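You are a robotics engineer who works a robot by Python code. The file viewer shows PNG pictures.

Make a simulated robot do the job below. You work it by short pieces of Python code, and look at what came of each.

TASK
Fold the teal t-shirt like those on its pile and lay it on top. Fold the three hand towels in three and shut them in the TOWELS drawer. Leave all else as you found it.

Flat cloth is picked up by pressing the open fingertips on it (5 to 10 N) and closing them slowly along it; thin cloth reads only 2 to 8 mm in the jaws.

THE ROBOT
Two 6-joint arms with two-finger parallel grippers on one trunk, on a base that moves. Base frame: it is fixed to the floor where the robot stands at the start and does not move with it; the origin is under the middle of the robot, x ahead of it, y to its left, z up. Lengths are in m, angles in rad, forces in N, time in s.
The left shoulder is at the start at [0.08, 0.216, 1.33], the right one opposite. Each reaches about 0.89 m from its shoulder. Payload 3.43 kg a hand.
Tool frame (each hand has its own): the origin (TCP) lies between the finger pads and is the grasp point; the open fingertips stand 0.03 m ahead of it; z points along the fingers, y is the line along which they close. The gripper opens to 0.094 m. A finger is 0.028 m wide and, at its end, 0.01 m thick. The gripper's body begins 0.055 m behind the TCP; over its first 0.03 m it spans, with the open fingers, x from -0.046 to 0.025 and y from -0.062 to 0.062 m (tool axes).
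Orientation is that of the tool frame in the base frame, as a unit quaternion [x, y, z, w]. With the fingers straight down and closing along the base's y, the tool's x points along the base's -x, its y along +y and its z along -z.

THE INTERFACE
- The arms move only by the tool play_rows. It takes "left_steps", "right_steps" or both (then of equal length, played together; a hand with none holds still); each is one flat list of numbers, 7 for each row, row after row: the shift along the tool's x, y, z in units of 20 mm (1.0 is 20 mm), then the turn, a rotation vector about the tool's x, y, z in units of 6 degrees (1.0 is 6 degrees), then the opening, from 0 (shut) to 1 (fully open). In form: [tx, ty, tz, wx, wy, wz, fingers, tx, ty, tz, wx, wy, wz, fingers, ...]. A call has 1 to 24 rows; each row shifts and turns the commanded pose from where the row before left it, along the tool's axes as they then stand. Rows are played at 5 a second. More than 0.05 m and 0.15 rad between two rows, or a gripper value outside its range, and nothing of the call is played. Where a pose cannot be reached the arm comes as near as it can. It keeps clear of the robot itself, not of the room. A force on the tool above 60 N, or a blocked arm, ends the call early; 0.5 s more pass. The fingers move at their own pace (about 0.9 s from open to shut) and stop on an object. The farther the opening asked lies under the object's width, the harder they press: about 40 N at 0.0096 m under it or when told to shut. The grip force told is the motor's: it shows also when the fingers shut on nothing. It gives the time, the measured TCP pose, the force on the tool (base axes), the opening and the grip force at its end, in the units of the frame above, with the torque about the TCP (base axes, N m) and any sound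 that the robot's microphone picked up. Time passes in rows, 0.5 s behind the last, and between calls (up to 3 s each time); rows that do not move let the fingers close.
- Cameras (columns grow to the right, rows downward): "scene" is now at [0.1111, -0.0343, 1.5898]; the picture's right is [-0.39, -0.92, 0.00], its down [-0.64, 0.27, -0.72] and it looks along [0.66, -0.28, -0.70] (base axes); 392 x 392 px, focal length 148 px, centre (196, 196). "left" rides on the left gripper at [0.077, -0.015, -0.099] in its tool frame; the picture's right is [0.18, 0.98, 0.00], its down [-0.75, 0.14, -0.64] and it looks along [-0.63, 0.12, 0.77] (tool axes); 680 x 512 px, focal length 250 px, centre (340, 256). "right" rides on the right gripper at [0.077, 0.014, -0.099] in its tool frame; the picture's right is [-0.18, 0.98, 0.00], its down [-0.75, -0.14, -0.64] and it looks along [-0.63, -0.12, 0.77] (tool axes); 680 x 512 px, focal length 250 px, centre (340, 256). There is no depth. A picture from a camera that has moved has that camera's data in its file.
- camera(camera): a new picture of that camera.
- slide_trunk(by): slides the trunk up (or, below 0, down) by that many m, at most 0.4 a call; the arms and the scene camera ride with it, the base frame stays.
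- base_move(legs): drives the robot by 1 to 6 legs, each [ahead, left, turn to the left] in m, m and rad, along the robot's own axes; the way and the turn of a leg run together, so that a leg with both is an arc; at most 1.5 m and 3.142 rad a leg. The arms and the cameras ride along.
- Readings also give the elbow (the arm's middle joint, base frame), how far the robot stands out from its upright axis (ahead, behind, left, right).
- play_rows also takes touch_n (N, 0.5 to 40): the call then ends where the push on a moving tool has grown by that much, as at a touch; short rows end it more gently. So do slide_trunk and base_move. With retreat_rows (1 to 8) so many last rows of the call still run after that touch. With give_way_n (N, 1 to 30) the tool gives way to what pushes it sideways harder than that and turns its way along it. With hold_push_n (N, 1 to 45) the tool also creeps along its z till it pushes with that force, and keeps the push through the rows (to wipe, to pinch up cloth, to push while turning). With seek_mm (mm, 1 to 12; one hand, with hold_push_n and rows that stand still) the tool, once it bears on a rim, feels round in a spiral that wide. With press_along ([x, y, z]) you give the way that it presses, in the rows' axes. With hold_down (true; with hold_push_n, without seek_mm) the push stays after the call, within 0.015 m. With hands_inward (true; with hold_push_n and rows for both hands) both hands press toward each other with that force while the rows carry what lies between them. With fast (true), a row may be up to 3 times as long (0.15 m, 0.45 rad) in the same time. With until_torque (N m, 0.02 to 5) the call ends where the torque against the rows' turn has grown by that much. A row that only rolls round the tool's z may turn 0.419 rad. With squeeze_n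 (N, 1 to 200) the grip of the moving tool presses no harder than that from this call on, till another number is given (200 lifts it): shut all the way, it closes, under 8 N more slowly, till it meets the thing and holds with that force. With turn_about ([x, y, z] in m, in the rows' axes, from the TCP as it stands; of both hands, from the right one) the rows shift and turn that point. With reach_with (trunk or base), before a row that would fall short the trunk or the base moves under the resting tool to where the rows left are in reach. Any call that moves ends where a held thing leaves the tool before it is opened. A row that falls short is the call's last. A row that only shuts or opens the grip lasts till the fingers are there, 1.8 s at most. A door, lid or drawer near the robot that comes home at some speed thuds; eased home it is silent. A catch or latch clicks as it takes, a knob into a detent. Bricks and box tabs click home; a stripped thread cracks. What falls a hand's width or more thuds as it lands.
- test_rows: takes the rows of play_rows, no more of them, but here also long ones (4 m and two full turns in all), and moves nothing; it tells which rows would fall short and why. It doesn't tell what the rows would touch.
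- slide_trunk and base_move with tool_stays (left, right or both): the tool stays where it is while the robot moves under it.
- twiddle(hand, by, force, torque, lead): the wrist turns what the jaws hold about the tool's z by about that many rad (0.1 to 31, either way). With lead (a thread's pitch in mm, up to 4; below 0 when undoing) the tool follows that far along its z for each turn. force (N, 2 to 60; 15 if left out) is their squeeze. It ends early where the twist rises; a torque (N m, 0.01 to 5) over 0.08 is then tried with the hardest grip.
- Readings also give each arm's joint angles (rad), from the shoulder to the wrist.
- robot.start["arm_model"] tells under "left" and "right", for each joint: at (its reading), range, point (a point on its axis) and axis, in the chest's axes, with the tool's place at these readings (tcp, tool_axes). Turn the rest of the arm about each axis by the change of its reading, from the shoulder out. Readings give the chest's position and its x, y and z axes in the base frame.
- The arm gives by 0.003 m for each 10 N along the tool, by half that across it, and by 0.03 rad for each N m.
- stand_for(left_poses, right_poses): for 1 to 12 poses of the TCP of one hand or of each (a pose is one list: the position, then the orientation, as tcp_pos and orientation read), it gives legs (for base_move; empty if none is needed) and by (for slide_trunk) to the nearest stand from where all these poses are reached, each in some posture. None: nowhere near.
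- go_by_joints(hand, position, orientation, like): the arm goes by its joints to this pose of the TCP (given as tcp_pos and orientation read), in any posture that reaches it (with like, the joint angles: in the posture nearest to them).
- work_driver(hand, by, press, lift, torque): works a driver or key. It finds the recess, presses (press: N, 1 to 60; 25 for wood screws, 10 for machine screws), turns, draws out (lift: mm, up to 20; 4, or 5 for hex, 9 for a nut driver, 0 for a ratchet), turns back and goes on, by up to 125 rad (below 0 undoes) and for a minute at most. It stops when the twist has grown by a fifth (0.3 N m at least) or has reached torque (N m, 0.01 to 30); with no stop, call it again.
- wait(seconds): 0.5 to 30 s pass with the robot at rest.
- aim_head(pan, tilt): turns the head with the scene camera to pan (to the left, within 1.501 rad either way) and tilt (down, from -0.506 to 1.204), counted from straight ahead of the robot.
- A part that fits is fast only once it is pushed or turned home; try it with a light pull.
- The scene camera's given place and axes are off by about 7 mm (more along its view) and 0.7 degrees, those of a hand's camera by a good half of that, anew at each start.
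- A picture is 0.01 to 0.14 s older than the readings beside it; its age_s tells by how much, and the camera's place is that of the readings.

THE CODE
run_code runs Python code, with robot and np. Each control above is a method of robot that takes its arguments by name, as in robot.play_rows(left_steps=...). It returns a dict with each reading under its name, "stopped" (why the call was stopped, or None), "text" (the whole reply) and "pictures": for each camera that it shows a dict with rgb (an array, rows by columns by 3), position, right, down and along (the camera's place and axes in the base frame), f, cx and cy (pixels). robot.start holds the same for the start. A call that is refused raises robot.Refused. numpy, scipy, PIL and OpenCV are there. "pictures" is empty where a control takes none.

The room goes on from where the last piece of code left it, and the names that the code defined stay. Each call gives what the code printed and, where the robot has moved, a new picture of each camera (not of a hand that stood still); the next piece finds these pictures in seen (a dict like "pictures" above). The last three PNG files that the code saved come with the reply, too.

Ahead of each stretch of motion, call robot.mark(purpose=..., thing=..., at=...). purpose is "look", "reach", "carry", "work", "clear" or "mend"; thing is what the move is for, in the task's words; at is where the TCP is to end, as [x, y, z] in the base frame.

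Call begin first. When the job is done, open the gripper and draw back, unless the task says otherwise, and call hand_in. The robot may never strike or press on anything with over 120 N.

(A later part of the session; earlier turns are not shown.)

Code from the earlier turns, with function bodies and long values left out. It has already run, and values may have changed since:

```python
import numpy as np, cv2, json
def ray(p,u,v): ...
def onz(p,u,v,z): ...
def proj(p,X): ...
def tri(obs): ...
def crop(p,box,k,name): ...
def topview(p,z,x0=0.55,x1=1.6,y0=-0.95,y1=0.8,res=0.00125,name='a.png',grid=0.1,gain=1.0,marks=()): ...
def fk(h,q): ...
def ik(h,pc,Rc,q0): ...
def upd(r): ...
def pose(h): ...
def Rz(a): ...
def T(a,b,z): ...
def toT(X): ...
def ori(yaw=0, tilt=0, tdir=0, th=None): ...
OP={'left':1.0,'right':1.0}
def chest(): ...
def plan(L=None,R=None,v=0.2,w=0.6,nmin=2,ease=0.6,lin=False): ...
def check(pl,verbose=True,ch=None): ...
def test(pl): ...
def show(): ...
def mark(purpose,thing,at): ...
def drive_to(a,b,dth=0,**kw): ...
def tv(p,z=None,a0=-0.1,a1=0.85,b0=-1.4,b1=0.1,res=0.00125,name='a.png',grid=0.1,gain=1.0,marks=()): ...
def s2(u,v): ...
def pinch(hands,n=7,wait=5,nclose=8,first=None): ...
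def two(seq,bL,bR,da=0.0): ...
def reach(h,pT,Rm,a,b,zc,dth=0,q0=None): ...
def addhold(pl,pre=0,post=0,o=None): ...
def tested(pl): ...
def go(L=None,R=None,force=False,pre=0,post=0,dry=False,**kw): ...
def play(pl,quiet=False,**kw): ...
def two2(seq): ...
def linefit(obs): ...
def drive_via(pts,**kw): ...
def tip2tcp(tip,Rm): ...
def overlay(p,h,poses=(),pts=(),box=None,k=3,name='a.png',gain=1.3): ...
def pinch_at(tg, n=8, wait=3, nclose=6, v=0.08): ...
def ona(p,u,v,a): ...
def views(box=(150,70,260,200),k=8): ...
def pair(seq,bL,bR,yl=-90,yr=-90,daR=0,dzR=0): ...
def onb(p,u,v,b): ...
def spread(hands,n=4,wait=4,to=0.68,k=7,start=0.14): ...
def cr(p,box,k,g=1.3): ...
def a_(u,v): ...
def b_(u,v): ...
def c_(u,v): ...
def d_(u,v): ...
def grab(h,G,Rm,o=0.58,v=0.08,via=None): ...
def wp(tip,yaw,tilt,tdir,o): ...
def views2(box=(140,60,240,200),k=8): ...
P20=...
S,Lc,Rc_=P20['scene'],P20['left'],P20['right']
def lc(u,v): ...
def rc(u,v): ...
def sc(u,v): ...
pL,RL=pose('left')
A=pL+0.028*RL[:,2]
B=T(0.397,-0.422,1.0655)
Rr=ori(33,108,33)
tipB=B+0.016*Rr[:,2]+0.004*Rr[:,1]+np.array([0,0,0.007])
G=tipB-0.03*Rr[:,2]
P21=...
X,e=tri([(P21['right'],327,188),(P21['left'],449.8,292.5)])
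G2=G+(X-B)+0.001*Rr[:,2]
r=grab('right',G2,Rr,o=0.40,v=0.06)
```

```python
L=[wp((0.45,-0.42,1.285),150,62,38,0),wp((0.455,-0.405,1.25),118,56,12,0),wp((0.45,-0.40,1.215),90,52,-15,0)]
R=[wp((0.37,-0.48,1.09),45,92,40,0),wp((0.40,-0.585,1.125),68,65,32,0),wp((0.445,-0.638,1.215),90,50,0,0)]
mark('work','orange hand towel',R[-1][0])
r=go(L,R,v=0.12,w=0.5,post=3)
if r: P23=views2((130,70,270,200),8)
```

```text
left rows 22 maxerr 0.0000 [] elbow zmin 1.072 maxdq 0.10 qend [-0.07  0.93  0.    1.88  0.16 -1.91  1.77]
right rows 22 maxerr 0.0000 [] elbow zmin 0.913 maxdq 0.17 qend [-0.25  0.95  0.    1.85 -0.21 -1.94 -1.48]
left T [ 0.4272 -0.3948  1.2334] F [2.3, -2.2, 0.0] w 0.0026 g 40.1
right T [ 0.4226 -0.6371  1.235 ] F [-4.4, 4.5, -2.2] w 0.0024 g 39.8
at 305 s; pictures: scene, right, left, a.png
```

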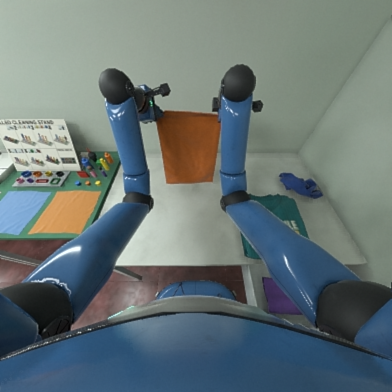

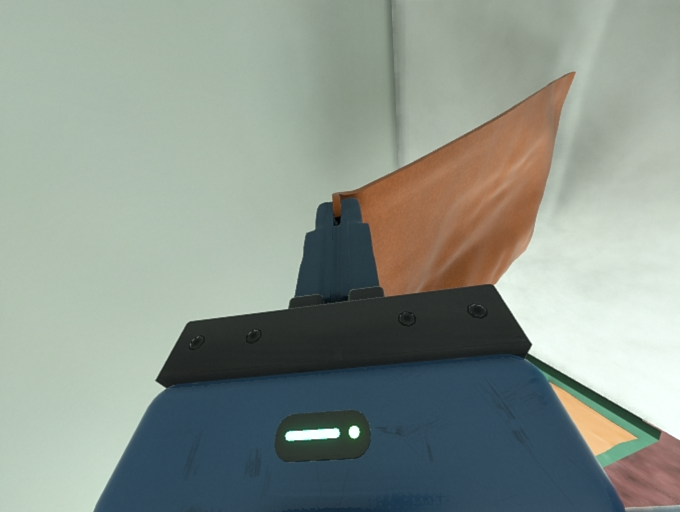

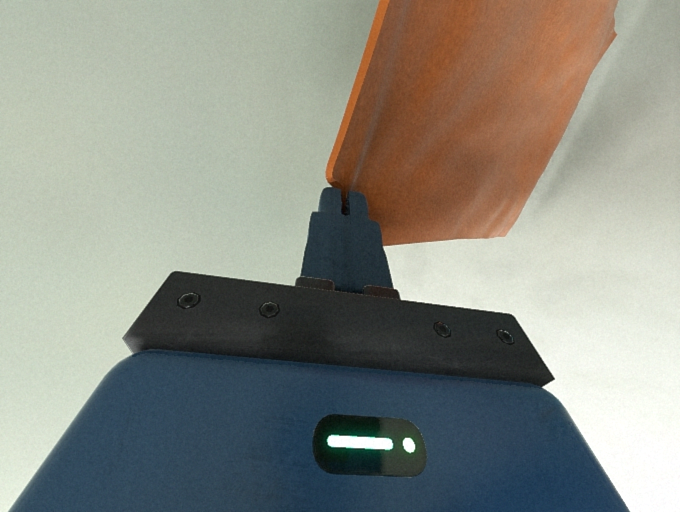

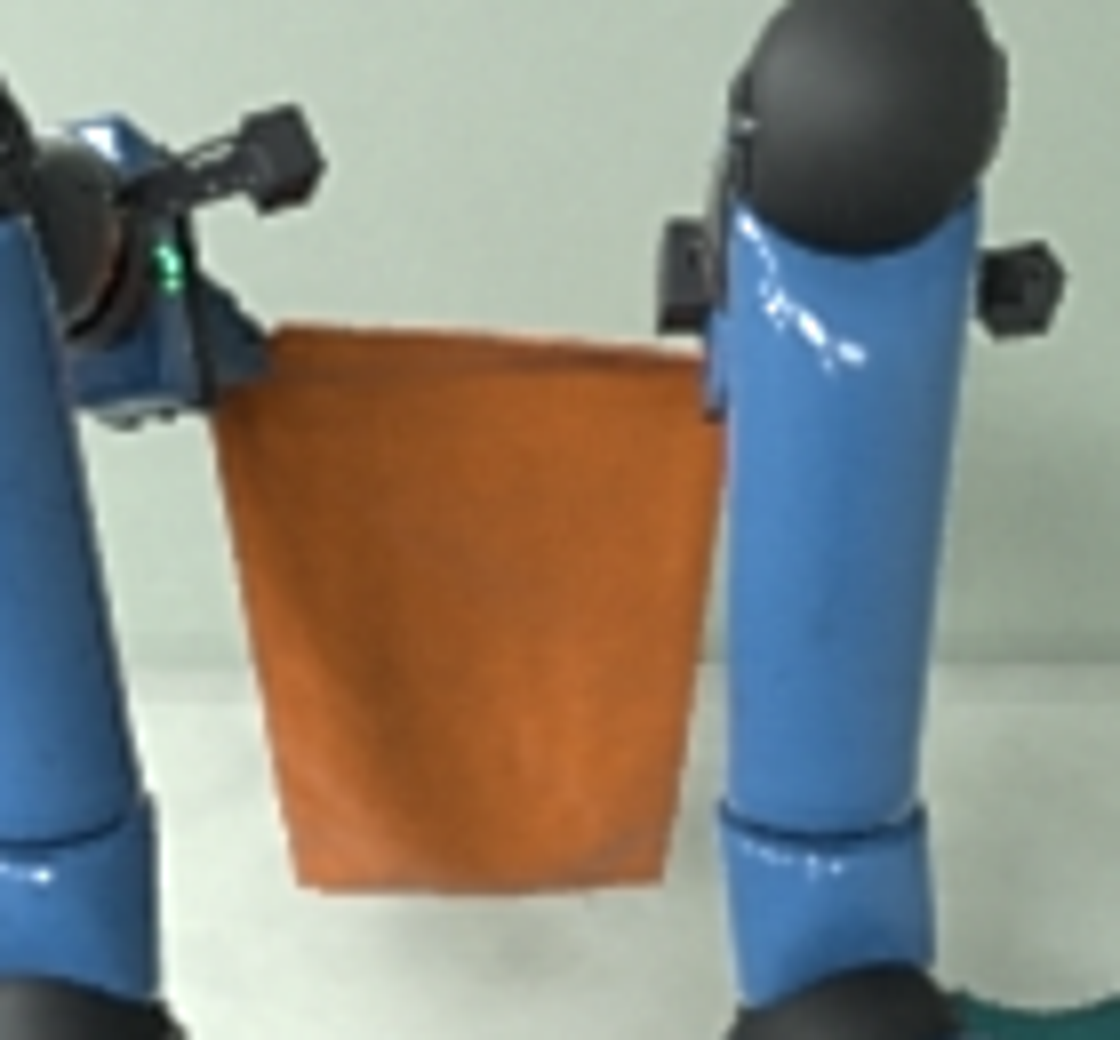

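```python
S,Lc,Rc_=P23['scene'],P23['left'],P23['right']
for k,o in{'BL':[(S,167.4,180.9),(Lc,506,236)],'BR':[(S,212.9,180.3),(Rc_,575,72)]}.items():
    X,e=tri(o);print(k,toT(X),e)
bL,bR=-0.402,-0.637
def pair2(seq,bL,bR,yl,yr,tdl=0,tdr=0,daR=0):
    return dict(L=[wp((a,bL,z),yl,t,tdl,o) for a,z,t,o in seq],R=[wp((a+daR,bR,z),yr,t,tdr,o) for a,z,t,o in seq])
seq1=[(0.447,1.187,50,0),(0.415,1.155,48,0),(0.27,1.012,41,0),(0.155,0.908,31,0),(0.128,0.888,29,0)]
mark('work','orange hand towel',T(0.115,bL,0.91))
r=go(**pair2(seq1,bL,bR,90,90,tdl=-15,daR=-0.003),v=0.13,w=0.5)
if r:
    P24={c:robot.camera(camera=c)['pictures'][c] for c in('scene','left','right')}
    tv(P24['scene'],0.785,a0=-0.02,a1=0.55,b0=-0.85,b1=-0.2,res=0.0007,grid=0.05)
```

```text
BL [ 0.4246 -0.3697  0.8548] [array([0.3, 0. ]), array([-0.5,  1.1])]
BR [ 0.4464 -0.6379  0.8361] [array([0.2, 0.1]), array([-0.8,  0.9])]
left rows 20 maxerr 0.0047 [19, 20] elbow zmin 0.895 maxdq 0.08 qend [-0.26 -0.23  0.    2.57  0.01 -1.84  1.82]
right rows 20 maxerr 0.0000 [] elbow zmin 0.895 maxdq 0.08 qend [-0.55 -0.19  0.    2.54 -0.27 -1.9  -1.16]
left hand would fall short: row 18, 19 (row 18: joint 3 at its end (1 is at the shoulder); short by 0.009 m and 0.0 rad; the last pose is in reach with the trunk moved by 0.05 m; with reach_with the robot looks for a place from which the rows are in reach)
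NOT PLAYED
at 306 s; pictures: scene
```

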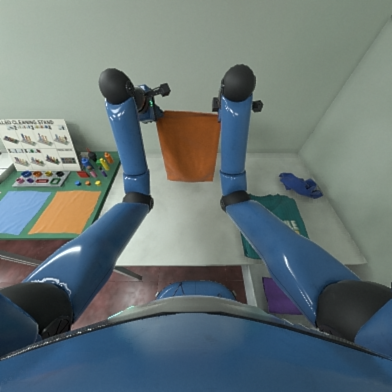

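```python
seq1=[(0.447,1.187,50,0),(0.415,1.155,48,0),(0.27,1.012,41,0),(0.16,0.908,30,0),(0.134,0.884,26,0)]
r=go(**pair2(seq1,bL,bR,90,90,tdl=-12,daR=-0.005),v=0.13,w=0.5)
if r:
    P24={c:robot.camera(camera=c)['pictures'][c] for c in('scene','left','right')}
    tv(P24['scene'],0.785,a0=-0.02,a1=0.55,b0=-0.85,b1=-0.2,res=0.0007,grid=0.05)
```

```text
left rows 20 maxerr 0.0000 [] elbow zmin 0.896 maxdq 0.08 qend [-0.28 -0.19  0.    2.54 -0.03 -1.9   1.83]
right rows 20 maxerr 0.0005 [] elbow zmin 0.895 maxdq 0.07 qend [-0.52 -0.15  0.    2.51 -0.24 -1.95 -1.18]
left T [ 0.1202 -0.4003  0.9112] F [1.2, -1.8, -0.1] w 0.0026 g 40.2
right T [ 0.115  -0.6359  0.9113] F [-0.9, 2.5, -0.2] w 0.0024 g 40.1
at 312 s; pictures: scene, right, left, a.png
```

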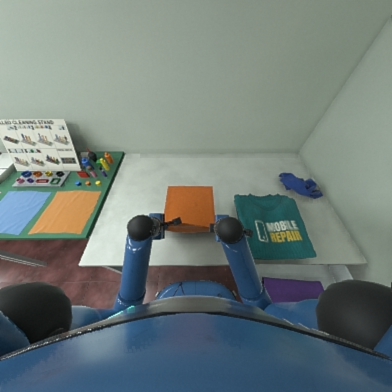

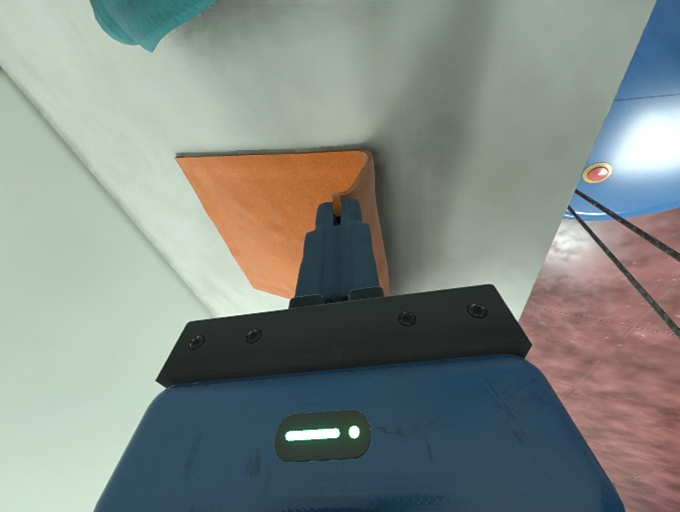

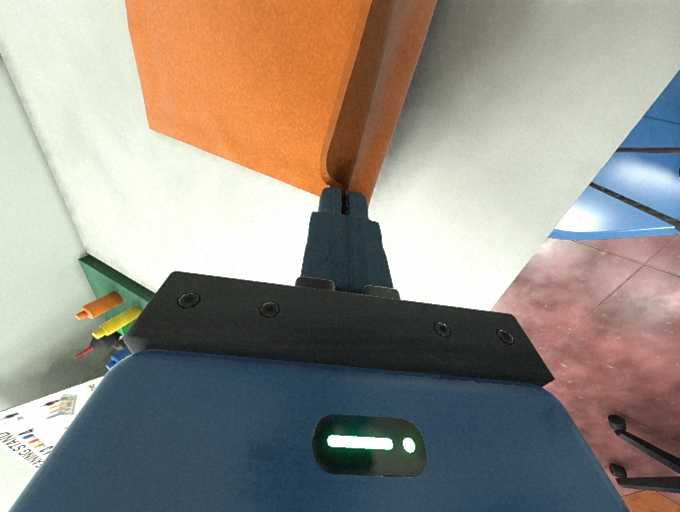

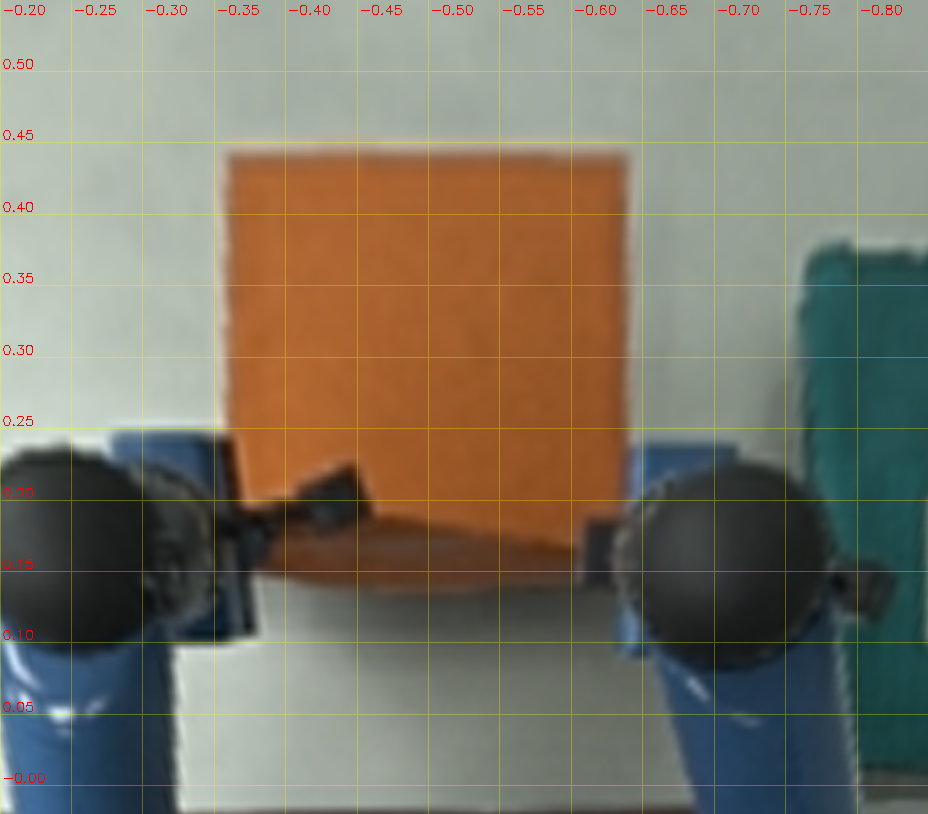

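```python
fl=toT(onz(P24['left'],150,127,0.785));fr=toT(onz(P24['right'],176,157,0.785));print(fl,fr,toT(onz(P24['right'],360,152,0.787)))
ae=(fl[0]+fr[0])/2;d=ae-0.442;print(d)
bL,bR=-0.393,-0.629
seq2=[(0.175+d,0.876,25,0),(0.228+d,0.848,18,0),(0.254+d,0.816,11,0),(0.260+d,0.802,9,0)]
mark('work','orange hand towel',T(0.255+d,bL,0.832))
r=go(**pair2(seq2,bL,bR,90,90,tdl=-12,daR=0.010),v=0.1,w=0.45)
if r:
    tv(robot.camera(camera='scene')['pictures']['scene'],0.787,a0=-0.02,a1=0.55,b0=-0.85,b1=-0.2,res=0.0007,grid=0.05)
```

```text
[ 0.4453 -0.3726  0.785 ] [ 0.4332 -0.6389  0.785 ] [ 0.1549 -0.6381  0.787 ]
-0.002761475530968449
left rows 11 maxerr 0.0000 [] elbow zmin 0.896 maxdq 0.10 qend [-0.16  0.2   0.    1.87  0.01 -1.92  1.73]
right rows 11 maxerr 0.0000 [] elbow zmin 0.895 maxdq 0.10 qend [-0.29  0.26  0.    1.8  -0.05 -1.91 -1.29]
left T [ 0.253  -0.3914  0.8317] F [0.2, -4.6, 0.7] w 0.0026 g 39.4
right T [ 0.2626 -0.6291  0.8315] F [-3.9, 3.4, 0.6] w 0.0024 g 39.5
at 315 s; pictures: scene, right, left, a.png
```

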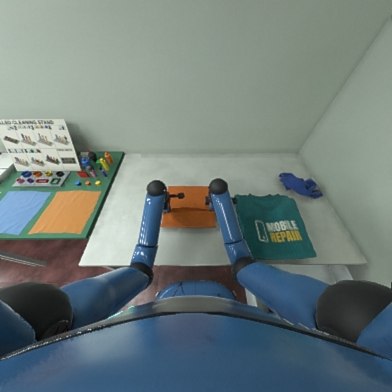

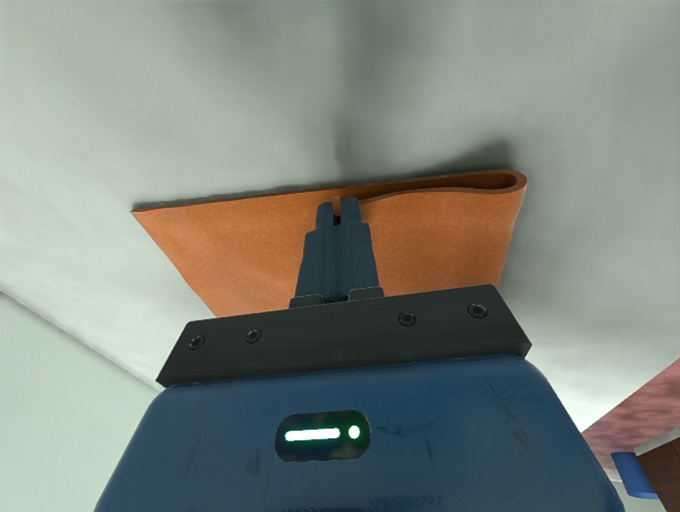

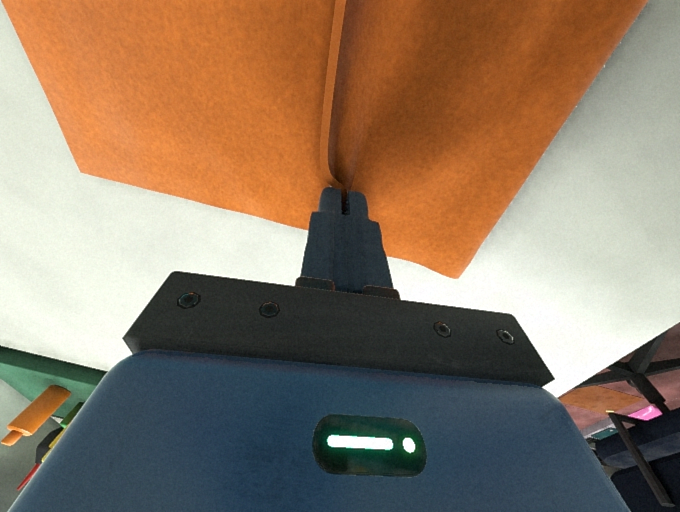

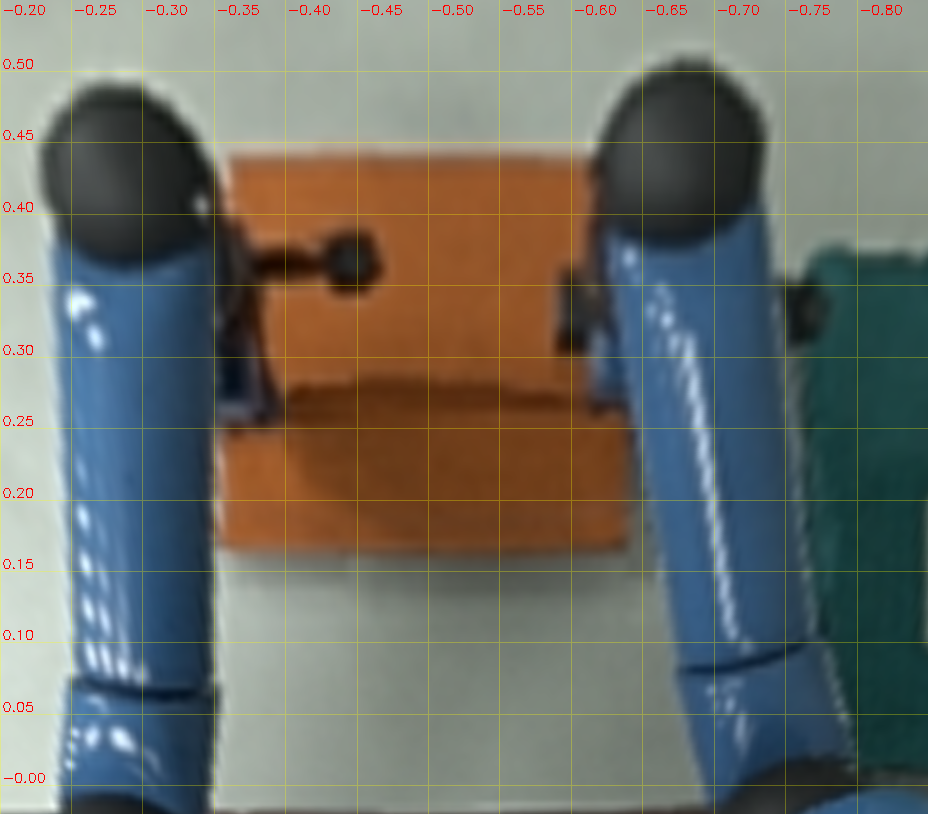

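```python
OP['left']=OP['right']=0.3
mark('reach','orange hand towel',T(0.42,-0.38,0.85))
L=[wp((0.28,-0.392,0.825),90,11,-10,0.35),wp((0.34,-0.386,0.848),90,6,0,0.36),wp((0.42,-0.38,0.82),90,0,0,0.37)]
R=[wp((0.29,-0.628,0.825),90,11,0,0.35),wp((0.345,-0.624,0.848),90,6,0,0.36),wp((0.418,-0.62,0.82),90,0,0,0.37)]
r=go(L,R,v=0.13,pre=3)
if r:
    tv(robot.camera(camera='left')['pictures']['left'],0.786,a0=0.13,a1=0.50,b0=-0.69,b1=-0.31,res=0.0005,grid=0.05,name='a.png')
    tv(robot.camera(camera='right')['pictures']['right'],0.786,a0=0.13,a1=0.50,b0=-0.69,b1=-0.31,res=0.0005,grid=0.05,name='b.png')
```

```text
left rows 10 maxerr 0.0000 [] elbow zmin 0.913 maxdq 0.17 qend [-0.1   0.79  0.    0.97  0.   -1.76  1.67]
right rows 10 maxerr 0.0000 [] elbow zmin 0.919 maxdq 0.17 qend [-0.22  0.82  0.    0.91  0.   -1.73 -1.35]
left T [ 0.4198 -0.3794  0.8484] F [0.1, -0.6, 0.2] w 0.0356 g 0.1
right T [ 0.4174 -0.6199  0.8485] F [-2.0, -0.3, 2.2] w 0.0334 g 0.1
at 319 s; pictures: scene, right, left, a.png, b.png
```

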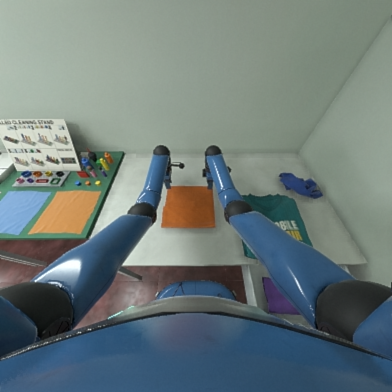

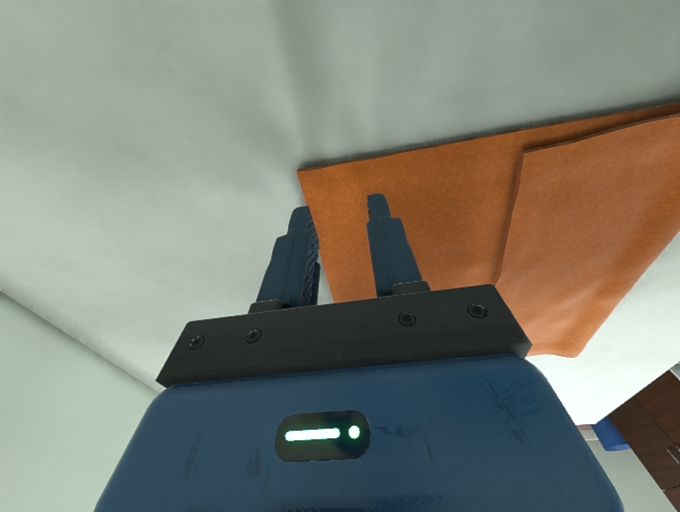

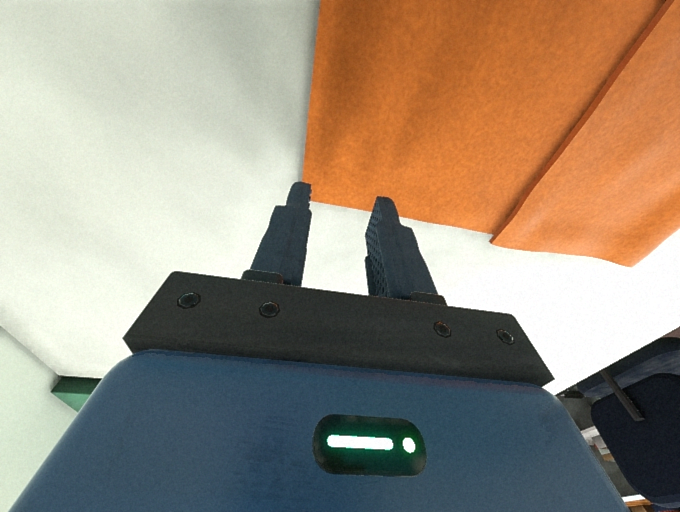

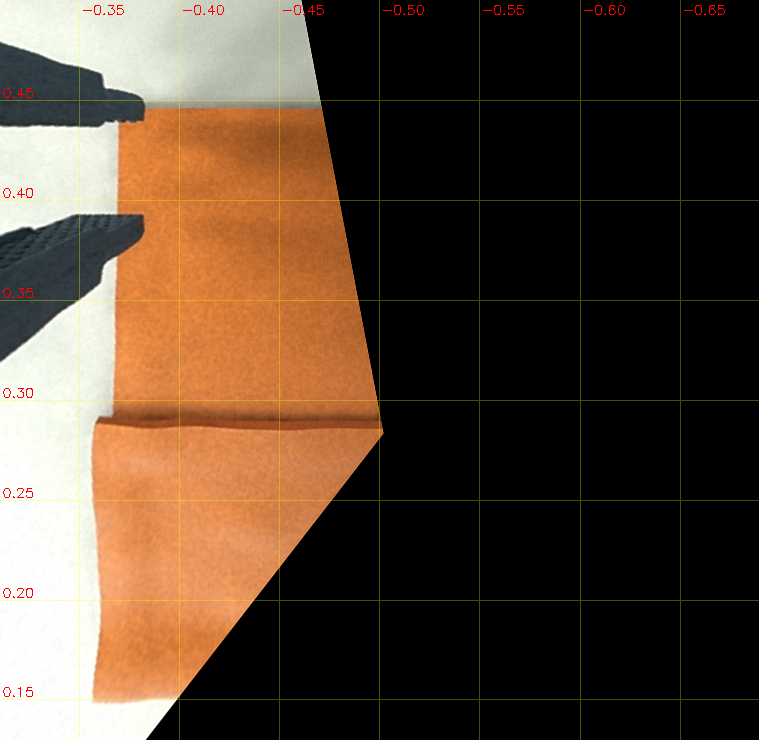

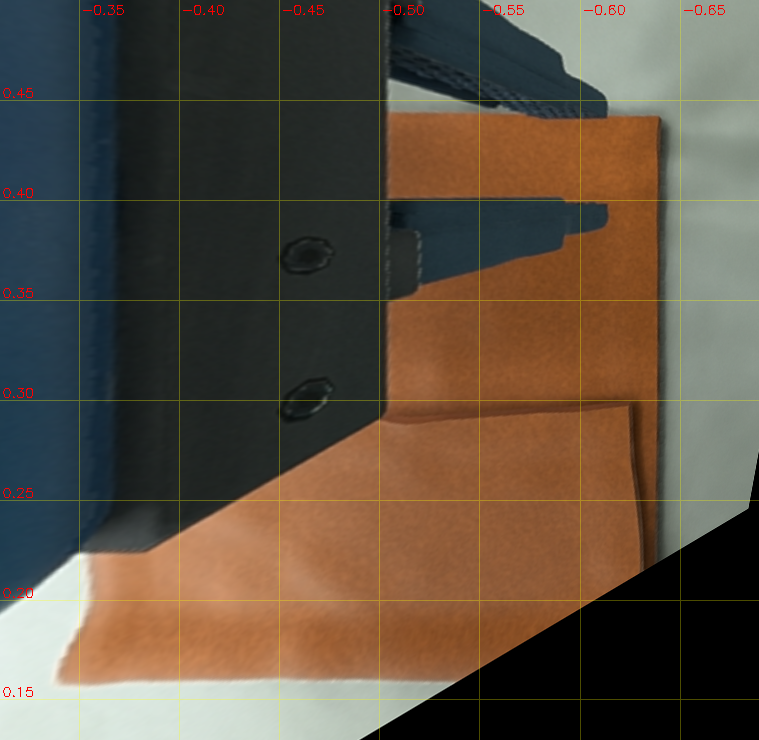

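```python
mark('work','orange hand towel',T(0.4235,-0.389,0.816))
r=pinch_at({'left':(T(0.4235,-0.389,0.82),ori(90)),'right':(T(0.4205,-0.62,0.82),ori(90))},n=8,wait=3,nclose=5)
```

```text
left T [ 0.4228 -0.3893  0.8134] F [-2.4, -0.3, 9.4] w 0.004 g 39.7
right T [ 0.4196 -0.6196  0.814 ] F [-2.6, -0.8, 7.3] w 0.0042 g 36.4
at 324 s; pictures: scene, right, left
```

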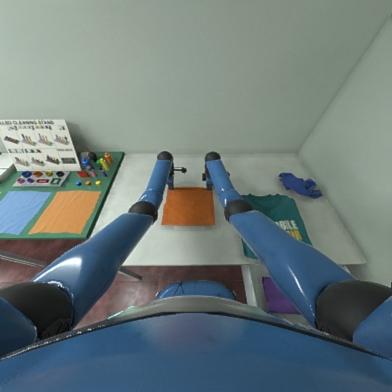

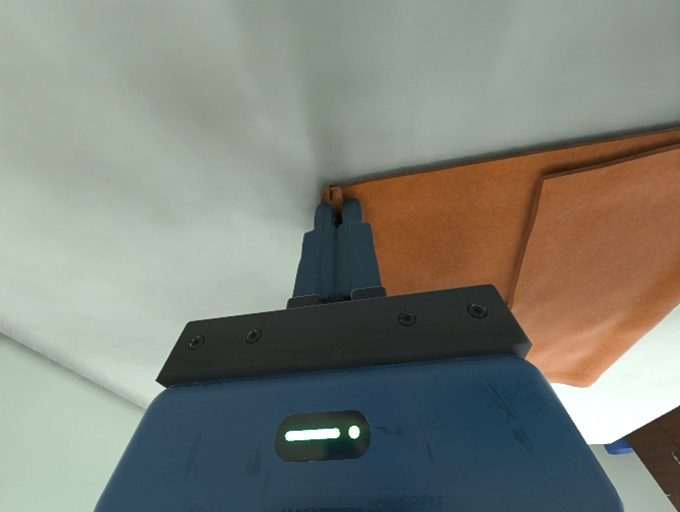

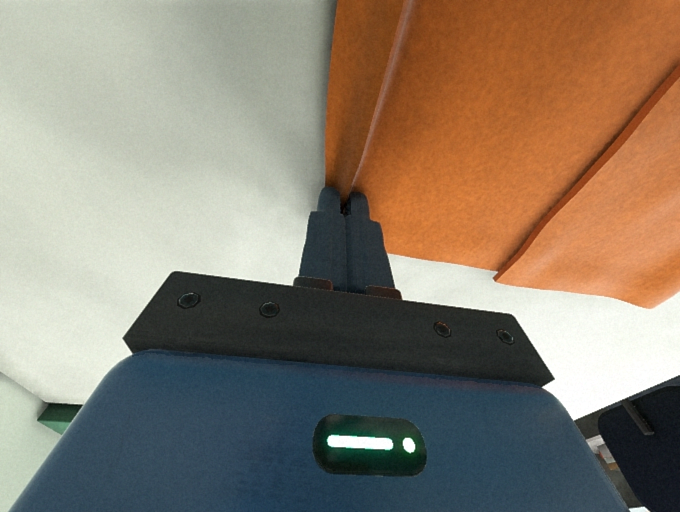

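```python
print('inner',toT(onz(seen['right'],542,177,0.791)),toT(onz(seen['left'],495,279,0.791)),'fold',toT(onz(seen['scene'],188,225.5,0.79)))
bL,bR=-0.389,-0.62
seq3=[(0.402,0.83,7,0),(0.325,0.882,24,0),(0.255,0.858,25,0),(0.222,0.822,20,0),(0.215,0.808,18,0)]
mark('work','orange hand towel',T(0.206,bL,0.837))
r=go(**pair2(seq3,bL,bR,90,90,daR=-0.002),v=0.1,w=0.45)
```

```text
inner [ 0.3143 -0.6278  0.791 ] [ 0.3084 -0.3651  0.791 ] fold [ 0.1724 -0.4946  0.79  ]
left rows 17 maxerr 0.0000 [] elbow zmin 0.898 maxdq 0.16 qend [-0.21  0.01  0.    2.11 -0.06 -1.81  1.75]
right rows 17 maxerr 0.0000 [] elbow zmin 0.900 maxdq 0.16 qend [-0.39  0.05  0.    2.06 -0.12 -1.82 -1.22]
left T [ 0.2064 -0.3882  0.8321] F [0.0, 0.0, -0.5] w 0.004 g 39.9
right T [ 0.2047 -0.6195  0.8323] F [0.1, 0.6, 2.0] w 0.0042 g 36.0
at 328 s; pictures: scene, right, left
```

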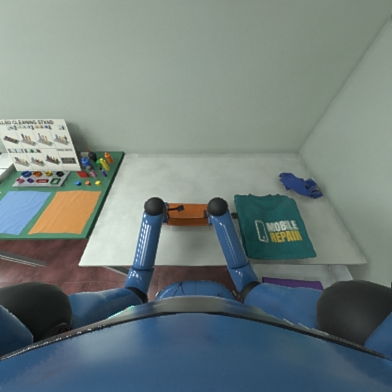

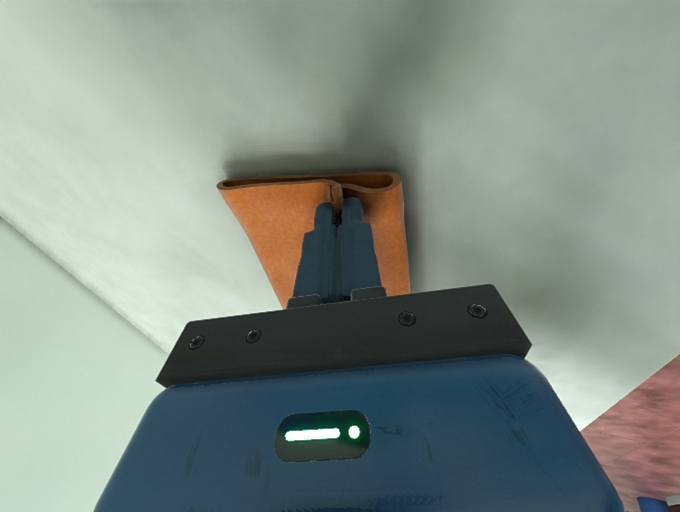

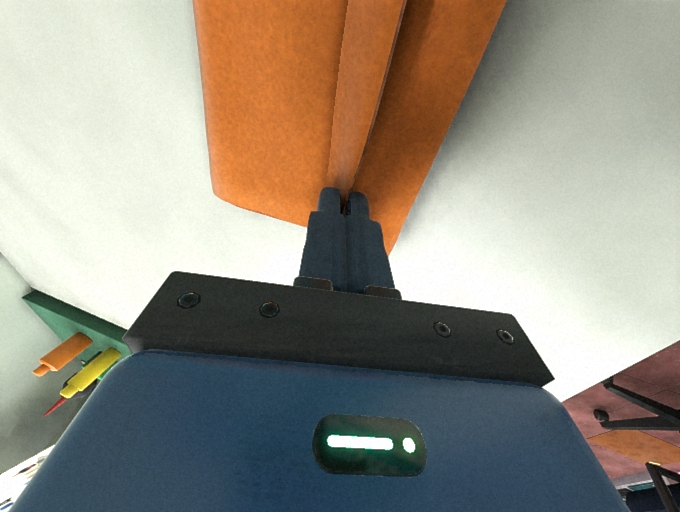

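```python
mark('clear','orange hand towel',T(0.195,bL,0.838))
r=go(**pair2([(0.205,0.808,18,0.33)],bL,bR,90,90,daR=-0.002),v=0.05,post=3)
cr(robot.camera(camera='right')['pictures']['right'],(200,150,440,260),5.5,1.3).save('a.png')
```

```text
left rows 4 maxerr 0.0000 [] elbow zmin 0.897 maxdq 0.01 qend [-0.22 -0.02  0.    2.15 -0.07 -1.81  1.76]
right rows 4 maxerr 0.0000 [] elbow zmin 0.898 maxdq 0.01 qend [-0.4   0.02  0.    2.1  -0.13 -1.83 -1.21]
left T [ 0.196  -0.3893  0.8363] F [0.9, 0.1, -0.6] w 0.031 g 0.1
right T [ 0.1933 -0.6198  0.8368] F [0.7, -0.2, 0.6] w 0.031 g 0.0
at 329 s; pictures: scene, right, left, a.png
```

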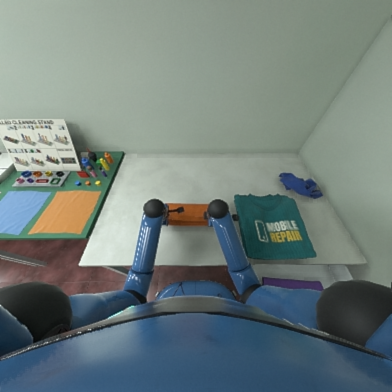

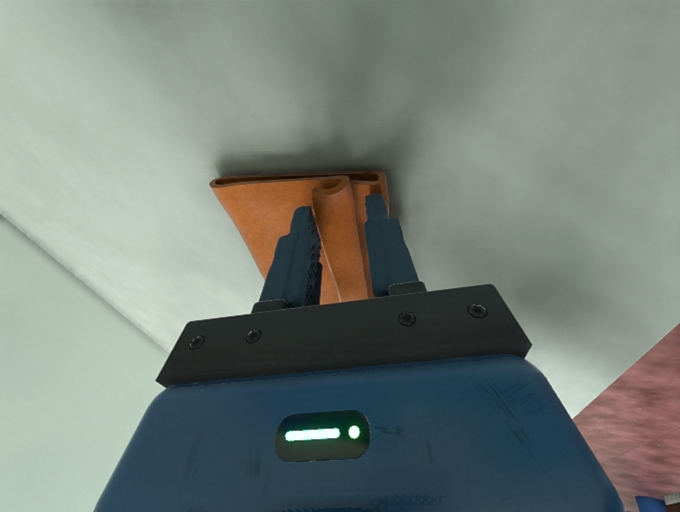

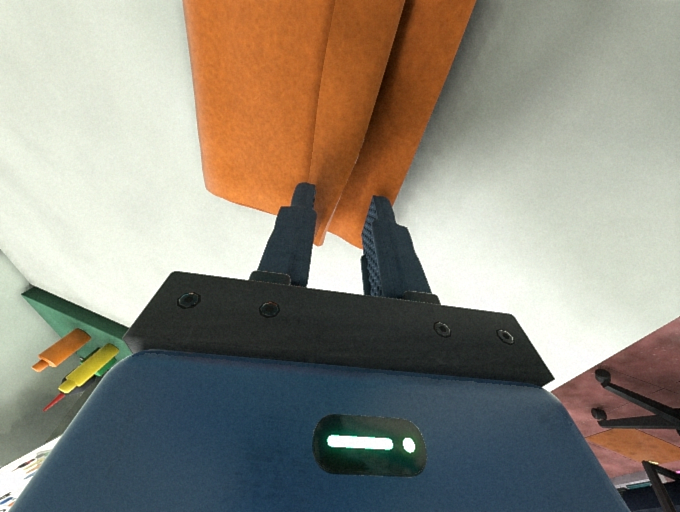

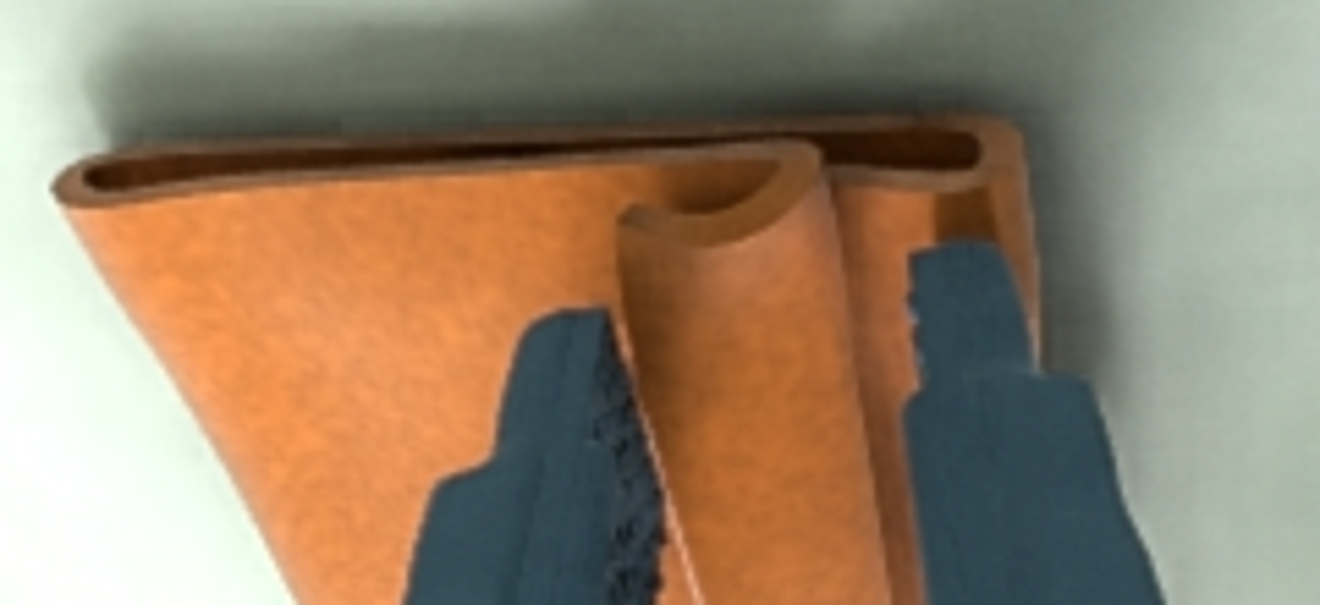

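```python
mark('work','orange hand towel',T(0.15,bL,0.86))
r=go(**pair2([(0.188,0.812,19,0.36),(0.165,0.817,22,0.42),(0.162,0.835,23,0.64)],bL,bR,90,90,daR=-0.002),v=0.06,post=1)
if r:
    Lc,Rc_=robot.camera(camera='left')['pictures']['left'],robot.camera(camera='right')['pictures']['right']
    tv(Lc,0.795,a0=0.10,a1=0.37,b0=-0.68,b1=-0.33,res=0.0004,grid=0.025,name='a.png')
    tv(Rc_,0.795,a0=0.10,a1=0.37,b0=-0.68,b1=-0.33,res=0.0004,grid=0.025,name='b.png',gain=1.3)
```

```text
left rows 8 maxerr 0.0000 [] elbow zmin 0.895 maxdq 0.04 qend [-0.27 -0.16  0.    2.35 -0.1  -1.8   1.79]
right rows 8 maxerr 0.0000 [] elbow zmin 0.895 maxdq 0.04 qend [-0.49 -0.1   0.    2.3  -0.19 -1.83 -1.16]
left T [ 0.15   -0.3885  0.8633] F [1.1, -0.8, -1.1] w 0.0598 g 0.1
right T [ 0.1491 -0.6205  0.8632] F [-1.8, 1.1, -0.5] w 0.0603 g 0.1
at 331 s; pictures: scene, right, left, a.png, b.png
```

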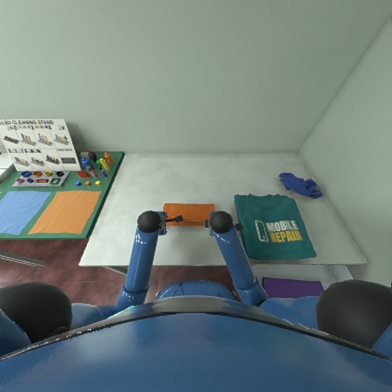

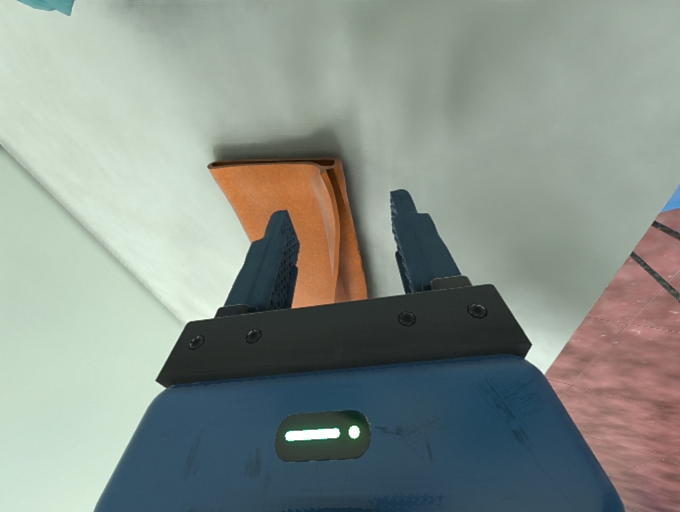

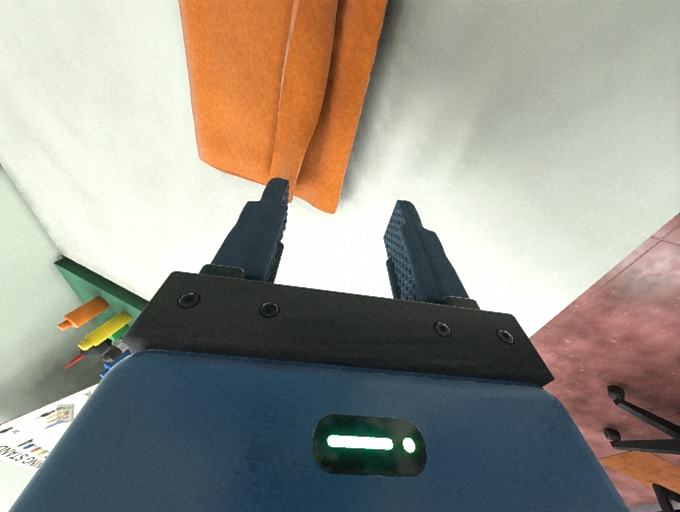

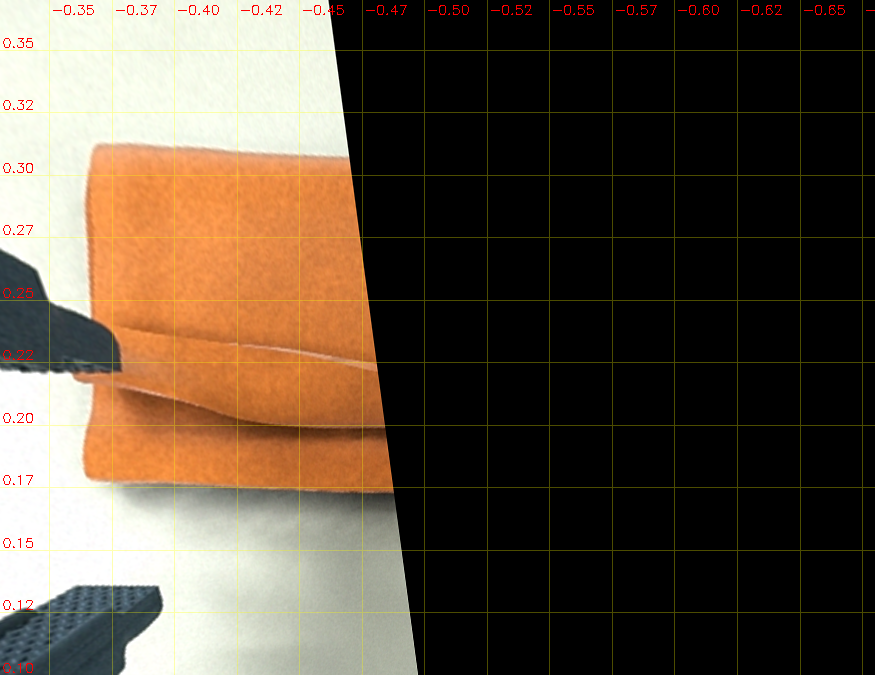

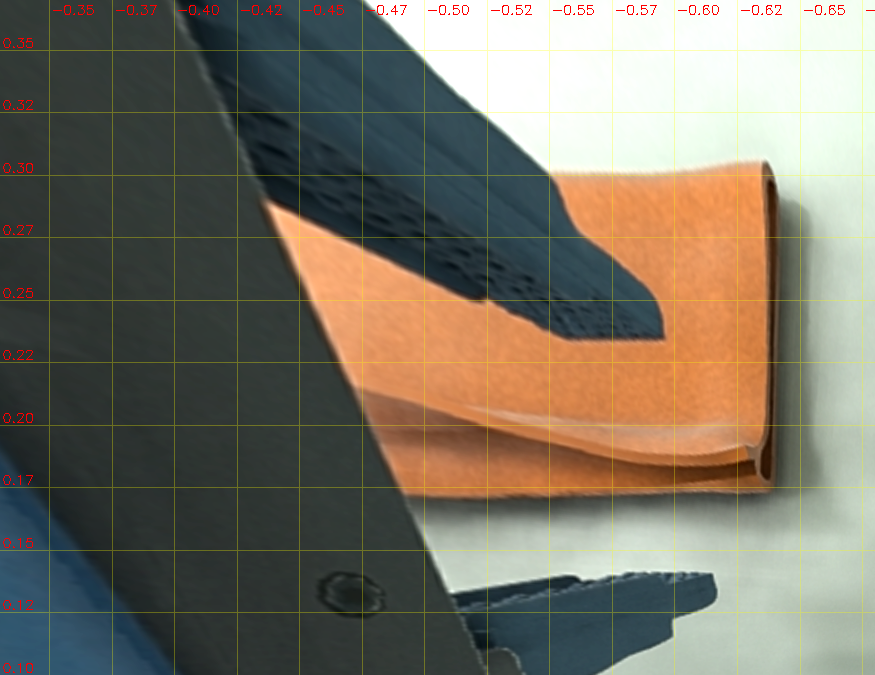

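```python
mark('mend','orange hand towel',T(0.203,-0.405,0.826))
drive_to(-0.43,-0.535,tool_stays='both')
bL,bR=-0.405,-0.605
r=go(**pair2([(0.195,0.83,6,0.9),(0.205,0.812,0,1.0),(0.205,0.7955,0,1.0)],bL,bR,90,90,daR=-0.012),v=0.1,post=2)
```

```text
base [-0.4295 -0.5339  0.    ] -0.0020000000000000018 None [0.63, 0.39, 0.38, 0.38]
left rows 7 maxerr 0.0000 [] elbow zmin 0.921 maxdq 0.17 qend [-0.15  0.63  0.    1.19 -0.   -1.82  1.72]
right rows 7 maxerr 0.0000 [] elbow zmin 0.926 maxdq 0.17 qend [-0.26  0.63  0.    1.19  0.   -1.82 -1.31]
left T [ 0.2047 -0.4049  0.8255] F [-0.5, -0.5, 0.8] w 0.0933 g 0.0
right T [ 0.1931 -0.6048  0.8259] F [-1.7, -0.6, 2.5] w 0.0931 g 0.0
at 337 s; pictures: scene, right, left
```

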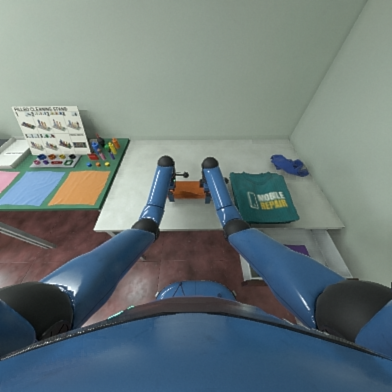

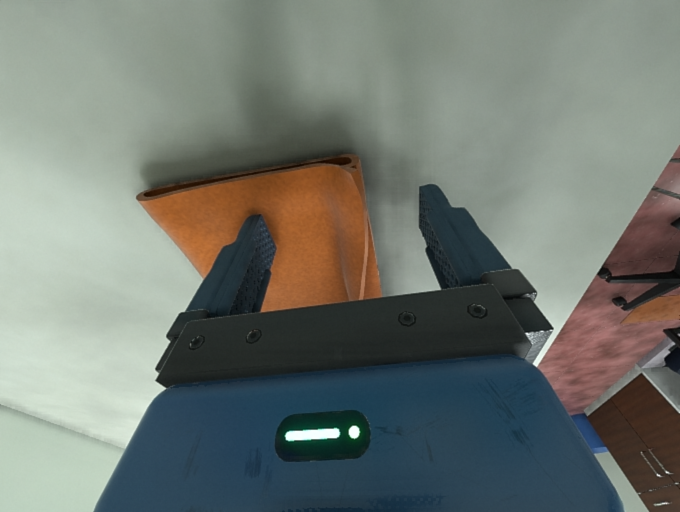

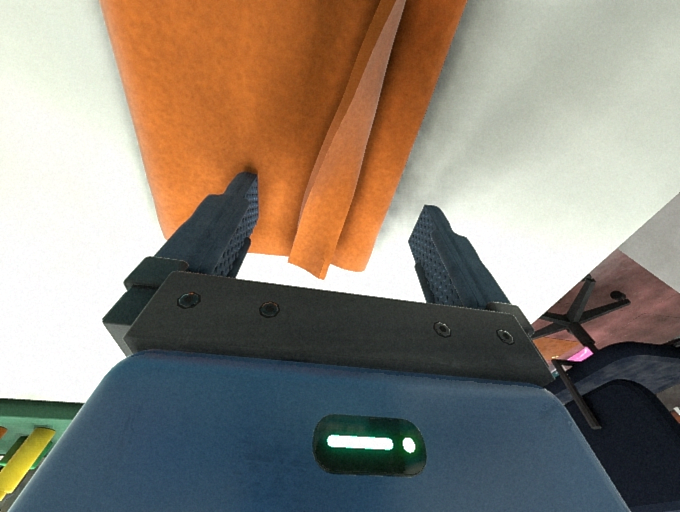

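```python
mark('mend','orange hand towel',T(0.125,-0.405,0.835))
r=go(**pair2([(0.195,0.798,0,1.0),(0.16,0.7995,0,1.0),(0.14,0.802,0,1.0),(0.122,0.806,2,1.0)],bL,bR,90,90,daR=-0.004),v=0.06)
if r:
    Lc,Rc_=robot.camera(camera='left')['pictures']['left'],robot.camera(camera='right')['pictures']['right']
    tv(Lc,0.795,a0=0.08,a1=0.35,b0=-0.68,b1=-0.33,res=0.0004,grid=0.025,name='a.png')
    tv(Rc_,0.795,a0=0.08,a1=0.35,b0=-0.68,b1=-0.33,res=0.0004,grid=0.025,name='b.png',gain=1.3)
```

```text
left rows 10 maxerr 0.0000 [] elbow zmin 0.936 maxdq 0.06 qend [-0.18  0.38  0.    1.64 -0.01 -1.99  1.75]
right rows 10 maxerr 0.0000 [] elbow zmin 0.941 maxdq 0.06 qend [-0.31  0.41  0.    1.6  -0.01 -1.97 -1.27]
left T [ 0.1207 -0.4055  0.8366] F [0.9, 0.5, 0.4] w 0.0933 g 0.1
right T [ 0.1163 -0.6053  0.8362] F [1.3, -0.4, 0.7] w 0.0931 g 0.1
at 340 s; pictures: scene, right, left, a.png, b.png
```

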